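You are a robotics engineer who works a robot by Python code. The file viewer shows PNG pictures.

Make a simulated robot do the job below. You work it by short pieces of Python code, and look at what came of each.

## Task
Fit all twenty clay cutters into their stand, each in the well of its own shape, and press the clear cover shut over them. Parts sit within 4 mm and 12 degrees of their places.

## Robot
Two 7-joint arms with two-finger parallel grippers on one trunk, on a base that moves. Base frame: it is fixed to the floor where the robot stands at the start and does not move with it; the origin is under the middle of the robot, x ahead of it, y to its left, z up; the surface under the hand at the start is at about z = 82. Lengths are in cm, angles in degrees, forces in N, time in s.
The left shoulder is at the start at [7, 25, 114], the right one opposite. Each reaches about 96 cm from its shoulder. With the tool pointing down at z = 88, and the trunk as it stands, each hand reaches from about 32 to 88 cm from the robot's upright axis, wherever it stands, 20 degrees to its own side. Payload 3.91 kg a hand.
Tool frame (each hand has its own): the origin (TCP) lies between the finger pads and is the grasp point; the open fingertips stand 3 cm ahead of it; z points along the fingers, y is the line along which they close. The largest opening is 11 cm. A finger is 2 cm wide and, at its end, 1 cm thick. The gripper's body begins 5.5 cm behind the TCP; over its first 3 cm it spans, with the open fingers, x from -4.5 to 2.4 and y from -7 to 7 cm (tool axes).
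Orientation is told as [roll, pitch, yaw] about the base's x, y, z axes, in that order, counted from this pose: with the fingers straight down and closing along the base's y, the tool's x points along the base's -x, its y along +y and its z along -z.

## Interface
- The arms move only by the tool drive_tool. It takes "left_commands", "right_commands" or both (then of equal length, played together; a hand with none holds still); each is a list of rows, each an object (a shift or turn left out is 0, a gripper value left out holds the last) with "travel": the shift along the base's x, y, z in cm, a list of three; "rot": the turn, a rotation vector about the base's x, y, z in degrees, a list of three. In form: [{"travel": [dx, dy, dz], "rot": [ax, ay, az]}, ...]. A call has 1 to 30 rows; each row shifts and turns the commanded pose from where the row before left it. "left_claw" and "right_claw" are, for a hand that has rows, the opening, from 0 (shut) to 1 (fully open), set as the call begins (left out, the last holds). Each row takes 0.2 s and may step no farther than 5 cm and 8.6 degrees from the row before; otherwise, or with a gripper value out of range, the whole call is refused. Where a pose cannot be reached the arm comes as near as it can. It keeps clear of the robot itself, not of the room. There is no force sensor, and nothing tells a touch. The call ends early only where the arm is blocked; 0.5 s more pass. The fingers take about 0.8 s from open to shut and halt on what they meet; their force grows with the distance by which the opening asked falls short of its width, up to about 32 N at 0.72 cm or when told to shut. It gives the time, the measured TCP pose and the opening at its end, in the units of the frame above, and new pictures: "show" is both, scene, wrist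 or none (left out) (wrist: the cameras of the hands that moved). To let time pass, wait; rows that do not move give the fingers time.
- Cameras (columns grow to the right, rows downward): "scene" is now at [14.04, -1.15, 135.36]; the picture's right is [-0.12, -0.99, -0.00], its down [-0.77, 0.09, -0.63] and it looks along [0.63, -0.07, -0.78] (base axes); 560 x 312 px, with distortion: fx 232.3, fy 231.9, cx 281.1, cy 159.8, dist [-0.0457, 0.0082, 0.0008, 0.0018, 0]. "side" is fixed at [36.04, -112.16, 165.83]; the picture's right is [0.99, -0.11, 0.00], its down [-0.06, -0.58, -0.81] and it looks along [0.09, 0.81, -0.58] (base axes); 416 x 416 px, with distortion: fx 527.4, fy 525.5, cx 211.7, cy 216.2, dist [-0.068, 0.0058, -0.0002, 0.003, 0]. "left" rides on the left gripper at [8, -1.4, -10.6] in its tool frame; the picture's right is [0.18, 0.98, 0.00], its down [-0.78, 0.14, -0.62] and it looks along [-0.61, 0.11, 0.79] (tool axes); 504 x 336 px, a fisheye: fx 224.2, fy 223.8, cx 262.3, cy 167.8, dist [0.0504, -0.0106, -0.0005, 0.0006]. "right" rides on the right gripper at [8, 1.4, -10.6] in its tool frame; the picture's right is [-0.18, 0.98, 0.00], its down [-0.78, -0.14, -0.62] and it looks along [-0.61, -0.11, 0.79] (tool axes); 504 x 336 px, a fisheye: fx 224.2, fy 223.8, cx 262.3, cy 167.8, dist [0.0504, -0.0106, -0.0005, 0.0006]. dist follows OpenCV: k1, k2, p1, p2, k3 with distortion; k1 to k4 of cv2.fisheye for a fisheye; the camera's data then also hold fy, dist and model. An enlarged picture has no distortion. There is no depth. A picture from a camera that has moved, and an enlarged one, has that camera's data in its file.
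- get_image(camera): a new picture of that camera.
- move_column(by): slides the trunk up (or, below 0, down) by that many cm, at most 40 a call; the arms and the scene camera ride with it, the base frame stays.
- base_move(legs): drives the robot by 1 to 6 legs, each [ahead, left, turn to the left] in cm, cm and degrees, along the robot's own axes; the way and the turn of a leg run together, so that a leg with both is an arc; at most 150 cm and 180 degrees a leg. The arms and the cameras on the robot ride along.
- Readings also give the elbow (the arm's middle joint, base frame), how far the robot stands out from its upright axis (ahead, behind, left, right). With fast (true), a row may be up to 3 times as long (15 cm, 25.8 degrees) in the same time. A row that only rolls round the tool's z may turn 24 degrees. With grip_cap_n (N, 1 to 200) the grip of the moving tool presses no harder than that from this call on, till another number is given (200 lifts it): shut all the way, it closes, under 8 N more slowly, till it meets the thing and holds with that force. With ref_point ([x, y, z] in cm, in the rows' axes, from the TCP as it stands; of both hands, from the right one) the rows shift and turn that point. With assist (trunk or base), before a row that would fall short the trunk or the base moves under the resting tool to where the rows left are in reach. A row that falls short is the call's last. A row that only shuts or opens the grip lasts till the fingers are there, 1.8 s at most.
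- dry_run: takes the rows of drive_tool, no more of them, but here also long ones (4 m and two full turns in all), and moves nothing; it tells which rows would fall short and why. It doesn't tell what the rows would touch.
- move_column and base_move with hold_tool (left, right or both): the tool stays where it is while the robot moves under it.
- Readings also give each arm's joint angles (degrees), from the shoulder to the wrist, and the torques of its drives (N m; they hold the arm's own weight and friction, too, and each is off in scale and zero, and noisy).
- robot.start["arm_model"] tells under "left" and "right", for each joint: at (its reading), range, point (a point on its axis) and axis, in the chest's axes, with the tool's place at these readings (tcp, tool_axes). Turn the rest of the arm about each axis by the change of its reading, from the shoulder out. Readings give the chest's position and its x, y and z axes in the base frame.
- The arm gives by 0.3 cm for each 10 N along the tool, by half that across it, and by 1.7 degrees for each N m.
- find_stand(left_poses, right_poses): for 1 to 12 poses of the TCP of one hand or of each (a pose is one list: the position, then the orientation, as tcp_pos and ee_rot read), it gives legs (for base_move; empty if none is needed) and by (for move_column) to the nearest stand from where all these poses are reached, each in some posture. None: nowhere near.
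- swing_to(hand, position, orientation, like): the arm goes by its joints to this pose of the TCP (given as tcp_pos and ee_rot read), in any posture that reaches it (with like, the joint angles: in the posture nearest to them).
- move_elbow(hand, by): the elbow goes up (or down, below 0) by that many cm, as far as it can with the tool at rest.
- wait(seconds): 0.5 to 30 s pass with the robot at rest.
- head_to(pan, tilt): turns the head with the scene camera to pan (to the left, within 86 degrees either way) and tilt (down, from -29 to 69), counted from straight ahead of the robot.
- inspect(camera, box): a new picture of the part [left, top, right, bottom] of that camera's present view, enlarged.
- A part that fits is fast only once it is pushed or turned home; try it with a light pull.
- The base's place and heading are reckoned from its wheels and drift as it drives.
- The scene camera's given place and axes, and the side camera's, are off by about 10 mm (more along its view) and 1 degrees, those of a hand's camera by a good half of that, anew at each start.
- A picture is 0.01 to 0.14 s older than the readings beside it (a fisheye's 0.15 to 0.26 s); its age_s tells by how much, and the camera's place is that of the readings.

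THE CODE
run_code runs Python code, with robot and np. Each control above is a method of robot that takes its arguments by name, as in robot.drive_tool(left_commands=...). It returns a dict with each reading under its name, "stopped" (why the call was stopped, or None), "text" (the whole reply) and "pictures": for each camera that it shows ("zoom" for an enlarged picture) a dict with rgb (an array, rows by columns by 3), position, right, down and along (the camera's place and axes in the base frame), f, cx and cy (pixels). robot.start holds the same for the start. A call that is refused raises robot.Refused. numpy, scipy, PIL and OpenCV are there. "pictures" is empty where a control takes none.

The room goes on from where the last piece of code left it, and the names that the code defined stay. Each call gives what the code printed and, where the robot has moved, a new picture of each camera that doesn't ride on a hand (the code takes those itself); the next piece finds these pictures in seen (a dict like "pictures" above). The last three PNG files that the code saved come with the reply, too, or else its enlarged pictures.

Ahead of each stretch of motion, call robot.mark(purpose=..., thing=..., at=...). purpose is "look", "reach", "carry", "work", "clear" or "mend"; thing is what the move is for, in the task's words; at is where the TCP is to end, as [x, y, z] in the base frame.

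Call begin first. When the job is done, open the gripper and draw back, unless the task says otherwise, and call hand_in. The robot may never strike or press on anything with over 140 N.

Request:
begin()

```text
The code runs in /workdir/runs/start0.
clock: 0.0
left_tcp_pos: [62.26, 0.18, 108.07]
left_ee_rot: [0.1, 0.1, 0.0]
left_grip_width: 11.02
left_joint angles: [95.3, 13.7, -77.6, 79.9, -87.3, 104.2, -112.9]
left_joint torques: [29.54, 1.65, 11.25, -2.2, 0.2, 0.13, -0.04]
left_elbow: [46.07, 32.3, 118.15]
right_tcp_pos: [46.23, -34.62, 112.51]
right_ee_rot: [0.1, 0.1, -0.1]
right_grip_width: 10.99
right_joint angles: [-16.8, 128.3, 26.9, 117.1, 125.2, -78.5, 38.2]
right_joint torques: [12.52, 12.06, 6.99, -5.04, 0.09, 0.04, 0.07]
right_elbow: [15.96, -55.69, 137.79]
trunk travel left (down, up): [-57.5, 36.5]
robot x, y, heading: [0.05, -0.14, -0.1]
stands out: [67.5, 29.0, 40.1, 64.8]
chest position: [0.43, -0.23, 113.94]
chest axes: [[1.0, 0.0, -0.0037], [0.0, 1.0, 0.0012], [0.0037, -0.0012, 1.0]]
head pan, tilt: [-6.6, 50.7]
at 0 s; pictures: scene, side
```

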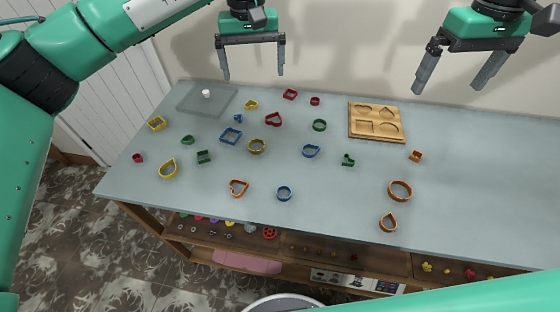

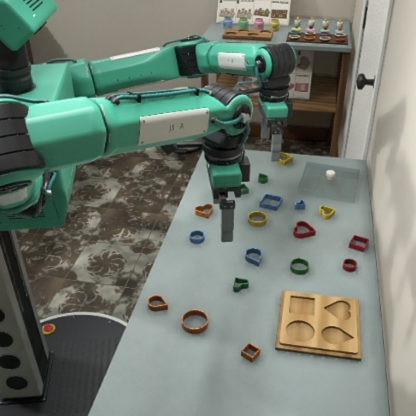

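```python
import cv2, json, pickle
from PIL import Image
print(robot.start.keys())
for k,v in robot.start.items():
    if k not in('pictures','text'): print(k, v)
for k,p in robot.start['pictures'].items():
    print(k,{a:b for a,b in p.items() if a!='rgb'})
def sv(p,name,scale=1):
    im=Image.fromarray(p['rgb'] if isinstance(p,dict) else p)
    if scale!=1: im=im.resize((int(im.width*scale),int(im.height*scale)),Image.BICUBIC)
    im.save(name)
z=robot.inspect(camera='scene',box=[335,85,425,165])['pictures']['zoom']; print({a:b for a,b in z.items() if a!='rgb'}, z['rgb'].shape)
sv(z,'a.png')
z2=robot.inspect(camera='side',box=[265,280,375,370])['pictures']['zoom']; sv(z2,'b.png')
z3=robot.inspect(camera='side',box=[285,150,375,215])['pictures']['zoom']; sv(z3,'c.png')
```

```text
dict_keys(['stopped', 'text', 'clock', 'left_tcp_pos', 'left_ee_rot', 'left_grip_width', 'left_joint angles', 'left_joint torques', 'left_elbow', 'right_tcp_pos', 'right_ee_rot', 'right_grip_width', 'right_joint angles', 'right_joint torques', 'right_elbow', 'trunk travel left (down, up)', 'robot x, y, heading', 'stands out', 'chest position', 'chest axes', 'head pan, tilt', 'pictures', 'arm_model'])
stopped None
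clock 0.0
left_tcp_pos [62.26, 0.18, 108.07]
left_ee_rot [0.1, 0.1, 0.0]
left_grip_width 11.02
left_joint angles [95.3, 13.7, -77.6, 79.9, -87.3, 104.2, -112.9]
left_joint torques [29.54, 1.65, 11.25, -2.2, 0.2, 0.13, -0.04]
left_elbow [46.07, 32.3, 118.15]
right_tcp_pos [46.23, -34.62, 112.51]
right_ee_rot [0.1, 0.1, -0.1]
right_grip_width 10.99
right_joint angles [-16.8, 128.3, 26.9, 117.1, 125.2, -78.5, 38.2]
right_joint torques [12.52, 12.06, 6.99, -5.04, 0.09, 0.04, 0.07]
right_elbow [15.96, -55.69, 137.79]
trunk travel left (down, up) [-57.5, 36.5]
robot x, y, heading [0.05, -0.14, -0.1]
stands out [67.5, 29.0, 40.1, 64.8]
chest position [0.43, -0.23, 113.94]
chest axes [[1.0, 0.0, -0.0037], [0.0, 1.0, 0.0012], [0.0037, -0.0012, 1.0]]
head pan, tilt [-6.6, 50.7]
arm_model {'left': {'at': [95.32, 13.7, -77.62, 79.9, -87.33, 104.23, -112.91], 'range': [[-66.0, 170.0], [-23.0, 147.0], [-147.0, 147.0], [2.0, 144.0], [-164.0, 164.0], [-115.0, 115.0], [-172.0, 172.0]], 'point': [[6.58, 17.58, 0.04], [6.58, 25.14, 0.03], [18.18, 27.98, 1.15], [45.68, 32.72, 4.24], [51.96, 22.95, 7.3], [61.41, 0.5, 13.58], [61.45, 0.49, 8.08]], 'axis': [[0.0, -1.0, 0.0012], [-0.0965, 0.0012, 0.9953], [-0.967, -0.2369, -0.0935], [0.1448, -0.2095, -0.967], [-0.3758, 0.8925, -0.2496], [0.9211, 0.3894, 0.0054], [-0.0065, 0.0016, 1.0]], 'slides': [False, False, False, False, False, False, False], 'tcp': [61.53, 0.47, -5.42], 'tool_axes': [[-1.0, 0.0, -0.0065], [0.0, 1.0, -0.0016], [0.0065, -0.0016, -1.0]]}, 'right': {'at': [-16.81, 128.3, 26.89, 117.06, 125.16, -78.51, 38.2], 'range': [[-66.0, 170.0], [-23.0, 147.0], [-147.0, 147.0], [2.0, 144.0], [-164.0, 164.0], [-115.0, 115.0], [-172.0, 172.0]], 'point': [[6.58, -17.3, 0.08], [6.58, -24.86, 0.09], [8.7, -34.27, 7.23], [15.57, -55.66, 24.06],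 [25.88, -49.62, 22.89], [45.28, -34.37, 17.98], [45.31, -34.37, 12.48]], 'axis': [[0.0, -1.0, 0.0012], [-0.9584, 0.0004, 0.2856], [0.177, -0.784, 0.595], [-0.2335, 0.5538, 0.7992], [0.771, 0.6063, -0.1949], [0.6189, -0.7855, 0.0045], [0.0063, -0.0008, -1.0]], 'slides': [False, False, False, False, False, False, False], 'tcp': [45.4, -34.38, -1.02], 'tool_axes': [[-1.0, -0.0006, -0.0063], [-0.0006, 1.0, -0.0008], [0.0063, -0.0008, -1.0]]}}
scene {'position': array([ 14.04,  -1.15, 135.36]), 'right': array([-1.154e-01, -9.933e-01, -8.000e-04]), 'down': array([-0.7715,  0.0901, -0.6298]), 'along': array([ 0.6257, -0.0721, -0.7767]), 'f': 232.3, 'cx': 281.1, 'cy': 159.8, 'fy': 231.9, 'dist': array([-0.0457,  0.0082,  0.0008,  0.0018,  0.    ]), 'model': 'radial', 'age_s': 0.033}
right {'position': array([ 38.33, -33.24, 123.18]), 'right': array([0.1773, 0.9841, 0.0015]), 'down': array([ 0.7761, -0.1409,  0.6146]), 'along': array([ 0.6051, -0.1079, -0.7888]), 'f': 224.2, 'cx': 262.3, 'cy': 167.8, 'fy': 223.8, 'dist': array([ 0.0504, -0.0106, -0.0005,  0.0006]), 'model': 'fisheye', 'age_s': 0.227}
left {'position': array([ 54.37,  -1.24, 118.62]), 'right': array([-0.1785,  0.9839,  0.0027]), 'down': array([0.7767, 0.1393, 0.6143]), 'along': array([ 0.604 ,  0.1118, -0.7891]), 'f': 224.2, 'cx': 262.3, 'cy': 167.8, 'fy': 223.8, 'dist': array([ 0.0504, -0.0106, -0.0005,  0.0006]), 'model': 'fisheye', 'age_s': 0.199}
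side {'position': array([  36.04, -112.16,  165.83]), 'right': array([ 0.994 , -0.1091,  0.    ]), 'down': array([-0.0638, -0.5815, -0.811 ]), 'along': array([ 0.0885,  0.8062, -0.585 ]), 'f': 527.4, 'cx': 211.7, 'cy': 216.2, 'fy': 525.5, 'dist': array([-0.068 ,  0.0058, -0.0002,  0.003 ,  0.    ]), 'model': 'radial', 'age_s': 0.022}
{'position': array([ 14.04,  -1.15, 135.36]), 'right': array([-1.154e-01, -9.933e-01, -8.000e-04]), 'down': array([-0.7715,  0.0901, -0.6298]), 'along': array([ 0.6257, -0.0721, -0.7767]), 'f': 887.2, 'cx': -102.8, 'cy': 291.9, 'age_s': 0.033} (312, 560, 3)
at 0 s; pictures: a.png, b.png, c.png
```

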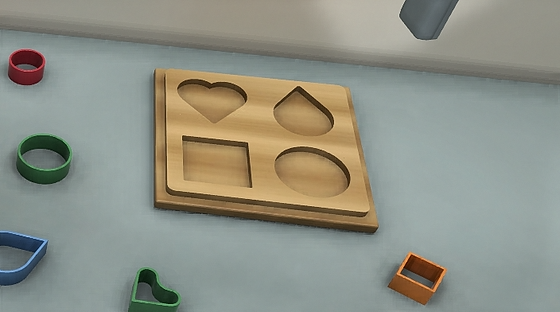

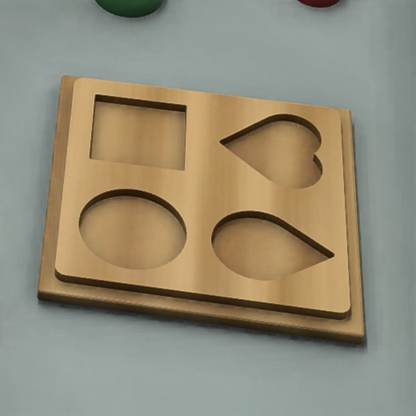

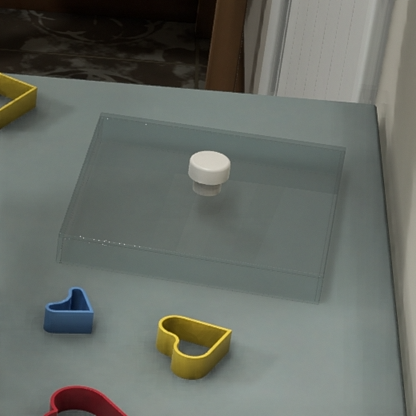

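```python
L0=robot.get_image(camera='left')['pictures']['left']; R0=robot.get_image(camera='right')['pictures']['right']
sv(L0,'a.png',2); sv(R0,'b.png',2)
z=robot.inspect(camera='scene',box=[120,70,440,250])['pictures']['zoom']; sv(z,'c.png',2)
```

```text
at 0 s; pictures: a.png, b.png, c.png
```

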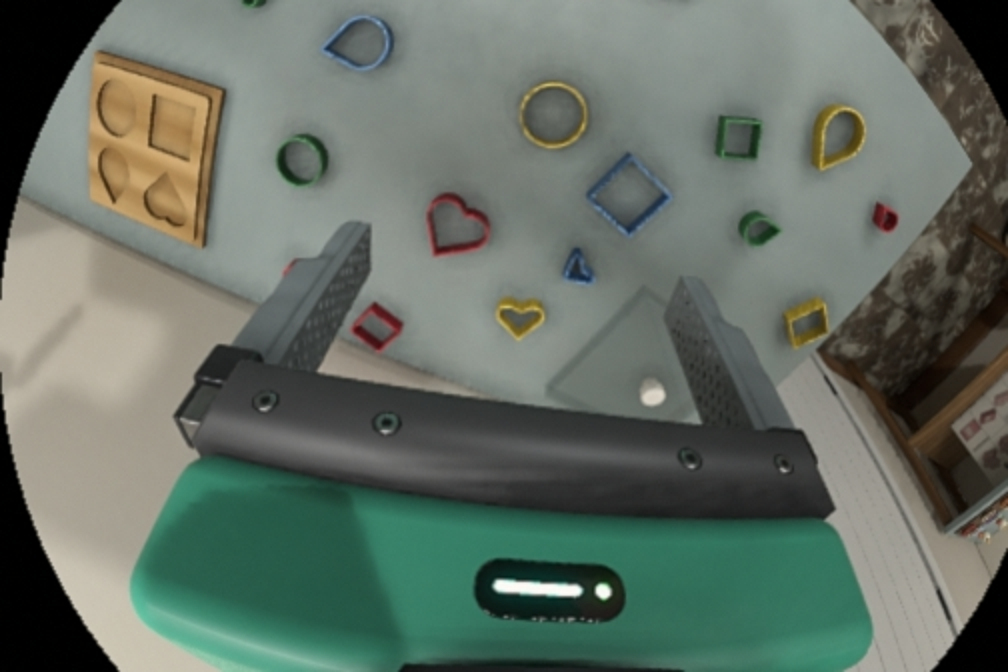

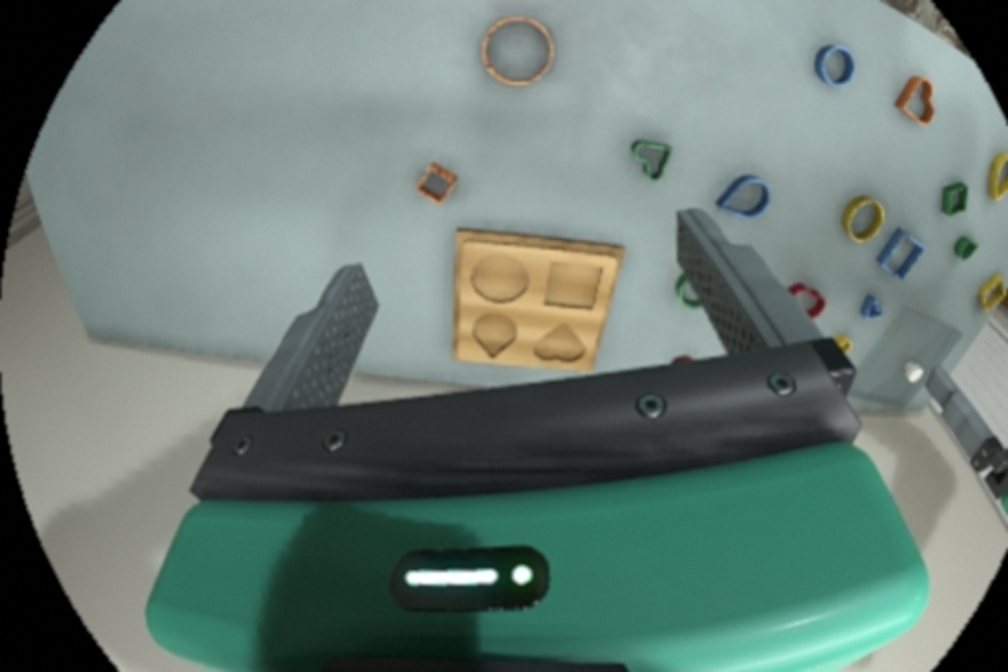

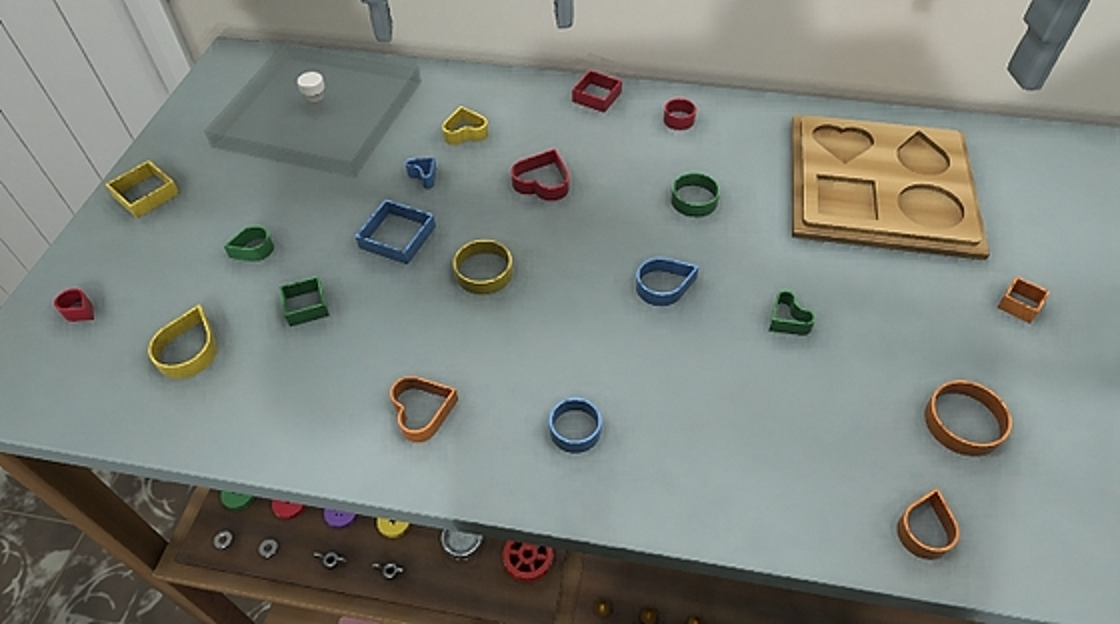

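```python
from scipy.spatial.transform import Rotation as Rot
def camR(c): return np.array([c['right'],c['down'],c['along']],float)
def proj(c,P):
    P=np.atleast_2d(P); q=(P-np.array(c['position']))@camR(c).T
    x=q[:,0]/q[:,2]; y=q[:,1]/q[:,2]
    m=c.get('model'); fy=c.get('fy',c['f'])
    if m=='radial':
        k1,k2,p1,p2,k3=c['dist']; r2=x*x+y*y; s=1+k1*r2+k2*r2**2+k3*r2**3
        x,y=x*s+2*p1*x*y+p2*(r2+2*x*x), y*s+p1*(r2+2*y*y)+2*p2*x*y
    elif m=='fisheye':
        k=c['dist']; rr=np.hypot(q[:,0],q[:,1]); t=np.arctan2(rr,q[:,2]); td=t*(1+k[0]*t**2+k[1]*t**4+k[2]*t**6+k[3]*t**8)
        x=q[:,0]/np.maximum(rr,1e-9)*td; y=q[:,1]/np.maximum(rr,1e-9)*td
    return np.c_[c['f']*x+c['cx'],fy*y+c['cy']]
def ray(c,uv):
    uv=np.atleast_2d(np.array(uv,float)); fy=c.get('fy',c['f']); m=c.get('model')
    K=np.array([[c['f'],0,c['cx']],[0,fy,c['cy']],[0,0,1]])
    if m=='radial': n=cv2.undistortPoints(uv[:,None],K,np.array(c['dist']))[:,0]
    elif m=='fisheye': n=cv2.fisheye.undistortPoints(uv[:,None],K,np.array(c['dist']))[:,0]
    else: n=np.c_[(uv[:,0]-c['cx'])/c['f'],(uv[:,1]-c['cy'])/fy]
    d=np.c_[n,np.ones(len(n))]@camR(c); return d/np.linalg.norm(d,axis=1)[:,None]
def back(c,uv,z):
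    d=ray(c,uv); p=np.array(c['position']); return p+d*((z-p[2])/d[:,2])[:,None]
pix={'S0':(395,226),'S1':(142,183),'S2':(596,85),'S3':(304,295),'S4':(1025,293),
'C0':(969,413),'C1':(483,260),'C2':(695,188),'C3':(576,420),'C4':(680,108),
'H0':(542,168),'H1':(422,402),'H2':(465,120),'H3':(791,307),'H4':(422,165),
'D0':(183,335),'D1':(664,274),'D2':(928,520),'D3':(250,238),'D4':(74,299)}
rough={}
for k,v in pix.items():
    rough[k]=back(z,np.array(v)/2,84)[0]; print(k,rough[k].round(1))
for n,v,h in [('knob',(311,80),87),('wS',(848,198),84),('wC',(931,205),84),('wH',(843,141),84),('wD',(924,155),84),('edge',(0,445),82),('edge',(1119,623),82),('back',(218,38),82),('back',(1119,127),82)]:
    print(n,back(z,np.array(v)/2,h)[0].round(1))
zz=robot.inspect(camera='left',box=[200,30,350,150])['pictures']['zoom']; print({a:b for a,b in zz.items() if a!='rgb'}, zz['rgb'].shape); sv(zz,'a.png',2)
zz=robot.inspect(camera='right',box=[215,105,325,195])['pictures']['zoom']; print({a:b for a,b in zz.items() if a!='rgb'}, zz['rgb'].shape); sv(zz,'b.png',2)
zz=robot.inspect(camera='side',box=[285,215,355,285])['pictures']['zoom']; print({a:b for a,b in zz.items() if a!='rgb'}, zz['rgb'].shape); sv(zz,'c.png',2)
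```

```text
S0 [67.5  8.7 84. ]
S1 [76.3 33.5 84. ]
S2 [ 87.2 -12.9  84. ]
S3 [59.9 16.3 84. ]
S4 [ 52.9 -45.5  84. ]
C0 [ 41.9 -35.4  84. ]
C1 [62.2  0.8 84. ]
C2 [ 69.3 -20.1  84. ]
C3 [44.8 -5.4 84. ]
C4 [ 82.  -21.3  84. ]
H0 [74.  -5.6 84. ]
H1 [47.7  6.2 84. ]
H2 [82.6  1.7 84. ]
H3 [ 53.7 -25.   84. ]
H4 [75.9  6.2 84. ]
D0 [56.6 25.9 84. ]
D1 [ 58.7 -15.   84. ]
D2 [ 33.9 -28.8  84. ]
D3 [67.4 21.9 84. ]
D4 [61.7 36.  84. ]
knob [87.3 17.4 87. ]
wS [ 66.2 -34.4  84. ]
wC [ 64.4 -42.   84. ]
wH [ 74.6 -36.9  84. ]
wD [ 71.5 -44.2  84. ]
edge [48.9 39.  82. ]
edge [ 26.3 -39.5  82. ]
back [105.1  31.5  82. ]
back [ 75.8 -68.9  82. ]
{'position': array([ 54.37,  -1.24, 118.62]), 'right': array([-0.1785,  0.9839,  0.0027]), 'down': array([0.7767, 0.1393, 0.6143]), 'along': array([ 0.604 ,  0.1118, -0.7891]), 'f': 642.6, 'cx': 205.8, 'cy': 512.0, 'age_s': 0.199} (504, 504, 3)
{'position': array([ 38.33, -33.24, 123.18]), 'right': array([0.1773, 0.9841, 0.0015]), 'down': array([ 0.7761, -0.1409,  0.6146]), 'along': array([ 0.6051, -0.1079, -0.7888]), 'f': 984.7, 'cx': 215.4, 'cy': 335.1, 'age_s': 0.227} (504, 504, 3)
{'position': array([  36.04, -112.16,  165.83]), 'right': array([ 0.994 , -0.1091,  0.    ]), 'down': array([-0.0638, -0.5815, -0.811 ]), 'along': array([ 0.0885,  0.8062, -0.585 ]), 'f': 3106.6, 'cx': -431.5, 'cy': 7.0, 'age_s': 0.022} (416, 416, 3)
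at 0 s; pictures: a.png, b.png, c.png
```

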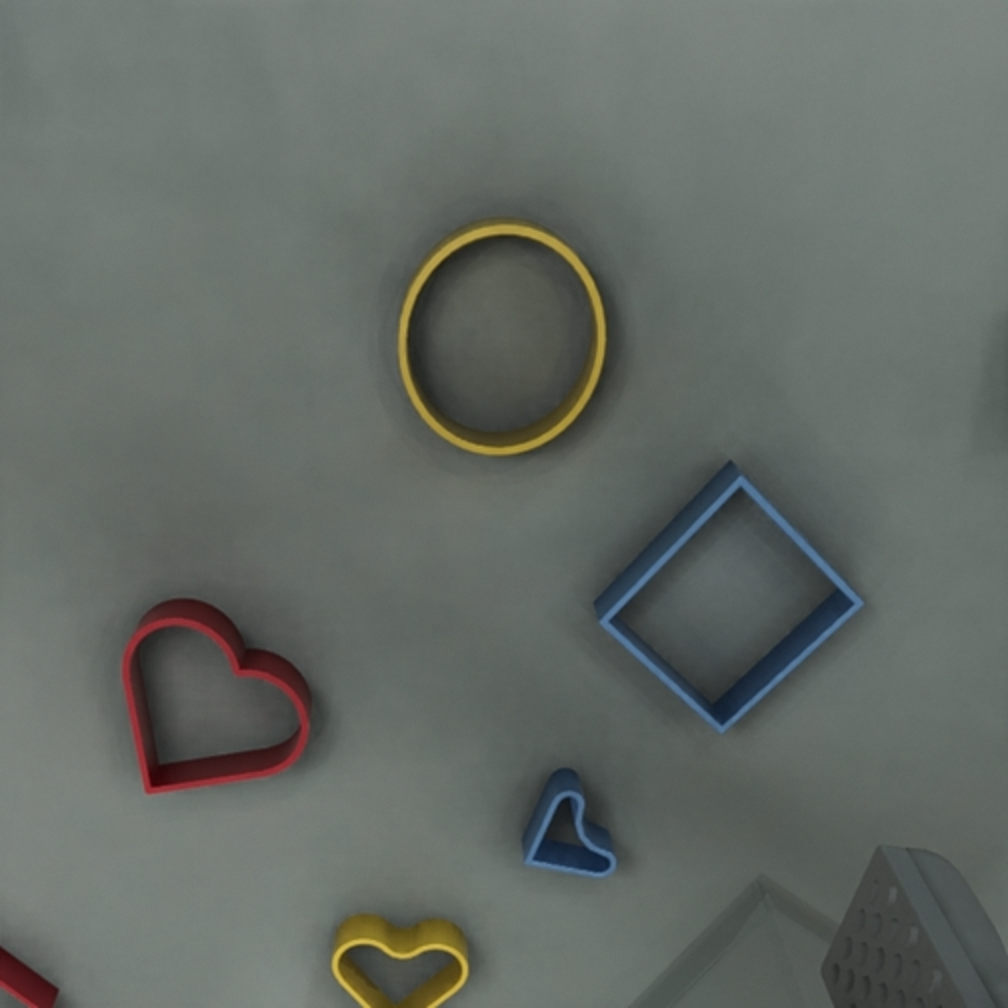

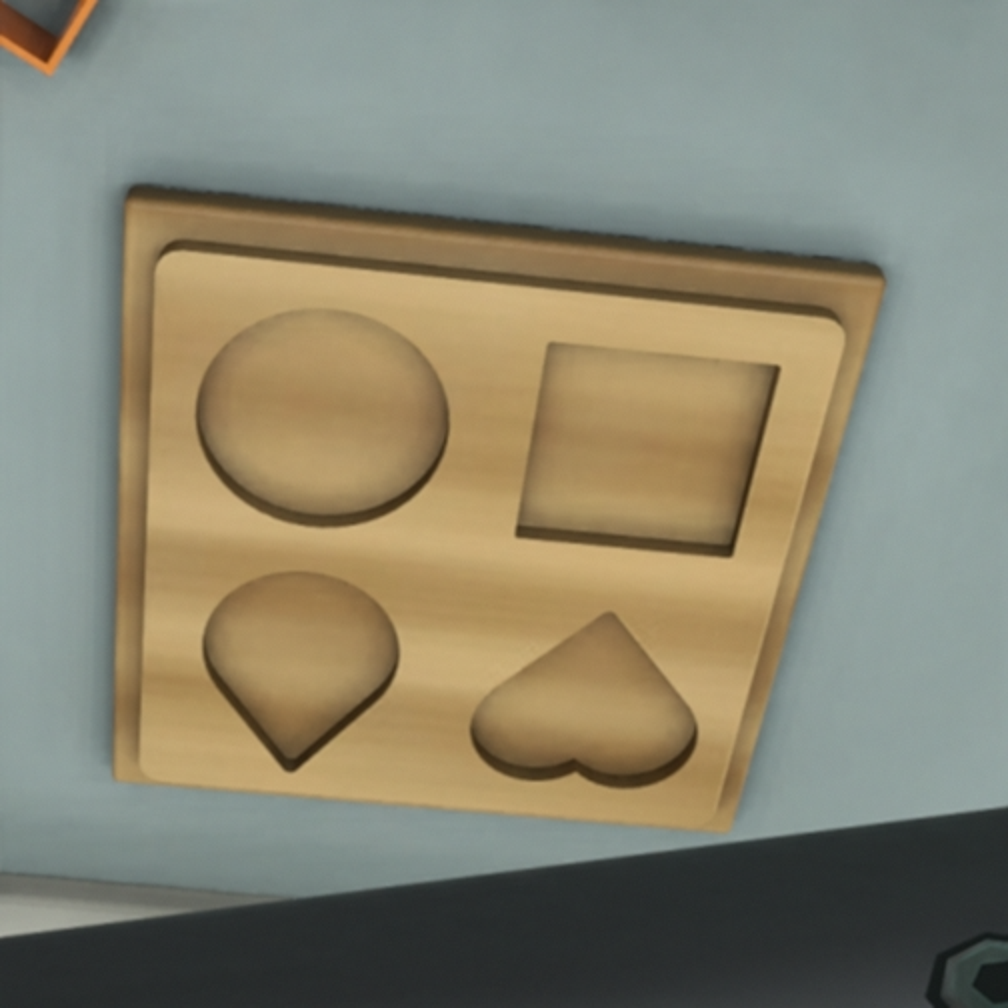

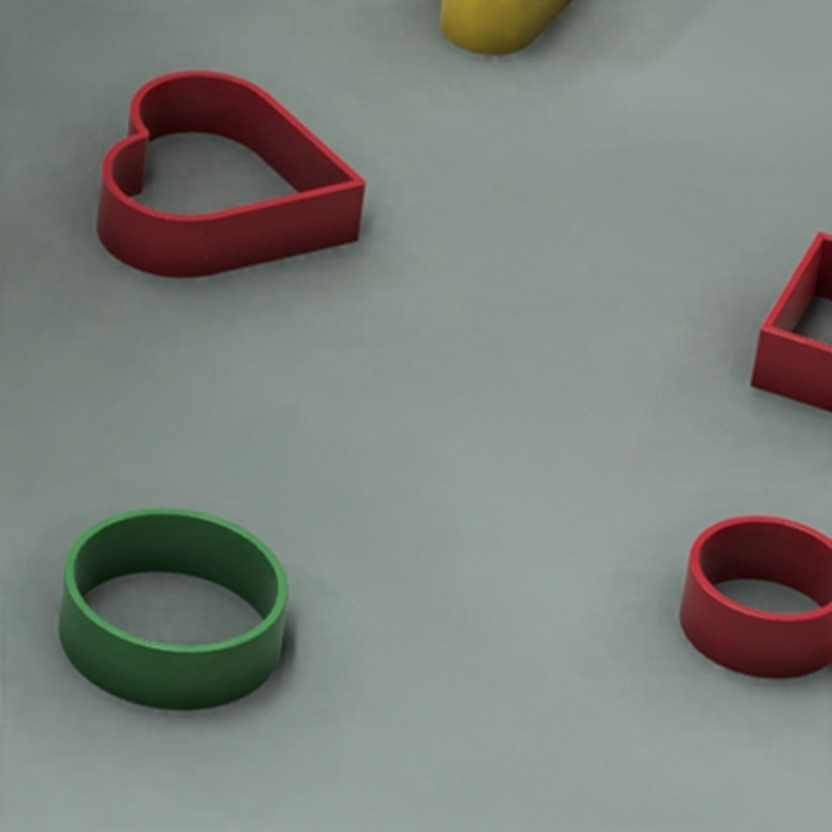

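```python
import time, os
print(os.cpu_count())
base={k:dict(v) for k,v in robot.start['pictures'].items()}
def zoom_at(camname,cam,P,rad,minpx=0):
    P=np.array(P,float)
    pts=np.array([P+[a*rad,b*rad,c] for a in(-1,1) for b in(-1,1) for c in(-2,0.3)])
    uv=proj(cam,pts); H,W=cam['rgb'].shape[:2]
    lo=uv.min(0); hi=uv.max(0); c=(lo+hi)/2; s=max((hi-lo).max(),minpx)/2
    cc=proj(cam,P)[0]
    if not(8<cc[0]<W-8 and 8<cc[1]<H-8): return None
    box=[int(max(0,c[0]-s)),int(max(0,c[1]-s)),int(min(W,c[0]+s+1)),int(min(H,c[1]+s+1))]
    p=robot.inspect(camera=camname,box=box)['pictures']['zoom']; p['cam']=camname
    return p
t=time.time()
Z0={}
for k,P in rough.items():
    for cn in ['scene','side','left','right']:
        try:
            p=zoom_at(cn,base[cn],P,4.2)
        except Exception as e:
            print(k,cn,e); p=None
        if p is not None: Z0[k,cn]=p
print(time.time()-t,len(Z0))
def sheet(ims,n,sz=200):
    rows=(len(ims)+n-1)//n; S=np.zeros((rows*sz,n*sz,3),np.uint8)
    for i,im in enumerate(ims):
        if im is None: continue
        h,w=im.shape[:2]; s=sz/max(h,w); im=cv2.resize(im,(int(w*s),int(h*s)),interpolation=cv2.INTER_AREA if s<1 else cv2.INTER_CUBIC)
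        S[i//n*sz:i//n*sz+im.shape[0],i%n*sz:i%n*sz+im.shape[1]]=im
    return S
ims=[Z0[k,cn]['rgb'] if (k,cn) in Z0 else None for k in rough for cn in ['scene','side','left','right']]
sv(sheet(ims[:40],8,190),'a.png'); sv(sheet(ims[40:],8,190),'b.png')
print({k:(round(v['f']),v['rgb'].shape) for k,v in Z0.items() if k[0] in('S0','C0')})
```

```text
2
77.60321736335754 72
{('S0', 'scene'): (2393, (312, 560, 3)), ('S0', 'side'): (5898, (416, 416, 3)), ('S0', 'left'): (1611, (504, 504, 3)), ('S0', 'right'): (1427, (504, 504, 3)), ('C0', 'scene'): (1484, (312, 560, 3)), ('C0', 'side'): (4920, (416, 416, 3)), ('C0', 'right'): (1325, (504, 504, 3))}
at 0 s; pictures: a.png, b.png
```

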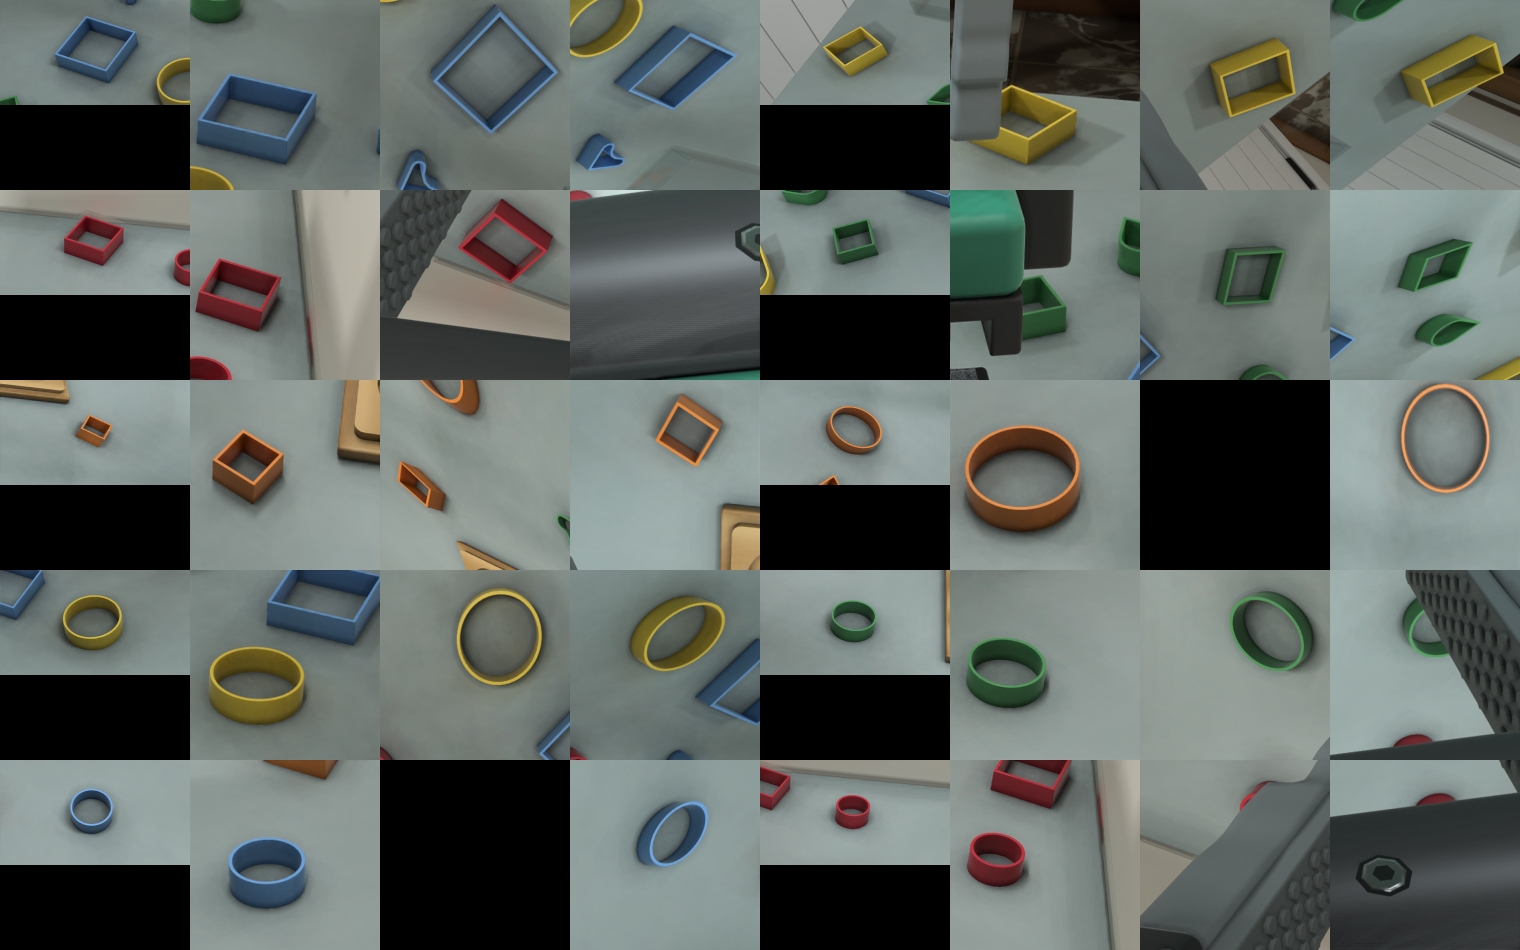

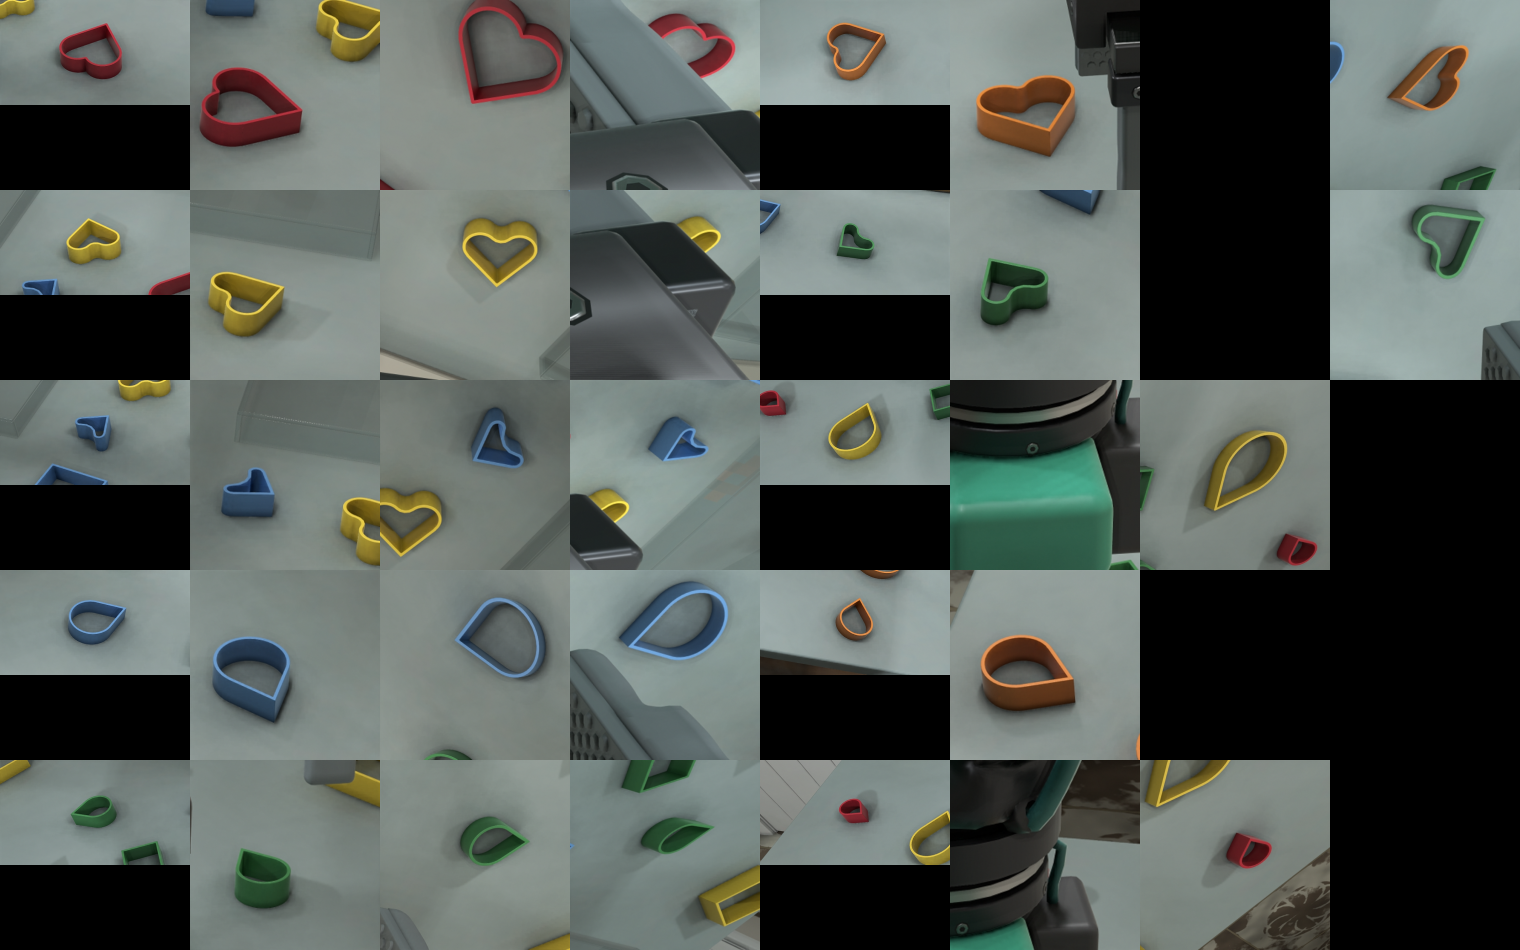

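```python
pickle.dump((Z0,base),open('z0.pkl','wb'))
def rect(c,ctr,zz,half=4.5,n=300):
    # top view: up = +x, left = +y
    g=(np.arange(n)+0.5)/n*2*half-half
    X=ctr[0]-g[:,None]+0*g[None]; Y=ctr[1]-g[None]+0*g[:,None]
    uv=proj(c,np.c_[X.ravel(),Y.ravel(),np.full(n*n,zz)]).astype(np.float32)
    return cv2.remap(c['rgb'],uv[:,0].reshape(n,n),uv[:,1].reshape(n,n),cv2.INTER_CUBIC)
ims=[rect(Z0[k,'scene'],rough[k],84) for k in rough]
sv(sheet(ims,5,300),'a.png')
ZS={}
for cn in ['scene','side','right','left']:
    ZS['all',cn]=zoom_at(cn,base[cn],[69.2,-39.4,84],11)
    for n,P in dict(wS=[66.2,-34.4,84],wC=[64.4,-42,84],wH=[74.6,-36.9,84],wD=[71.5,-44.2,84]).items():
        ZS[n,cn]=zoom_at(cn,base[cn],P,6)
sv(sheet([rect(ZS['all',cn],[69.2,-39.4],83.5,13,650) for cn in ['scene','side','right','left']],2,650),'b.png')
```

```text
at 0 s; pictures: a.png, b.png
```

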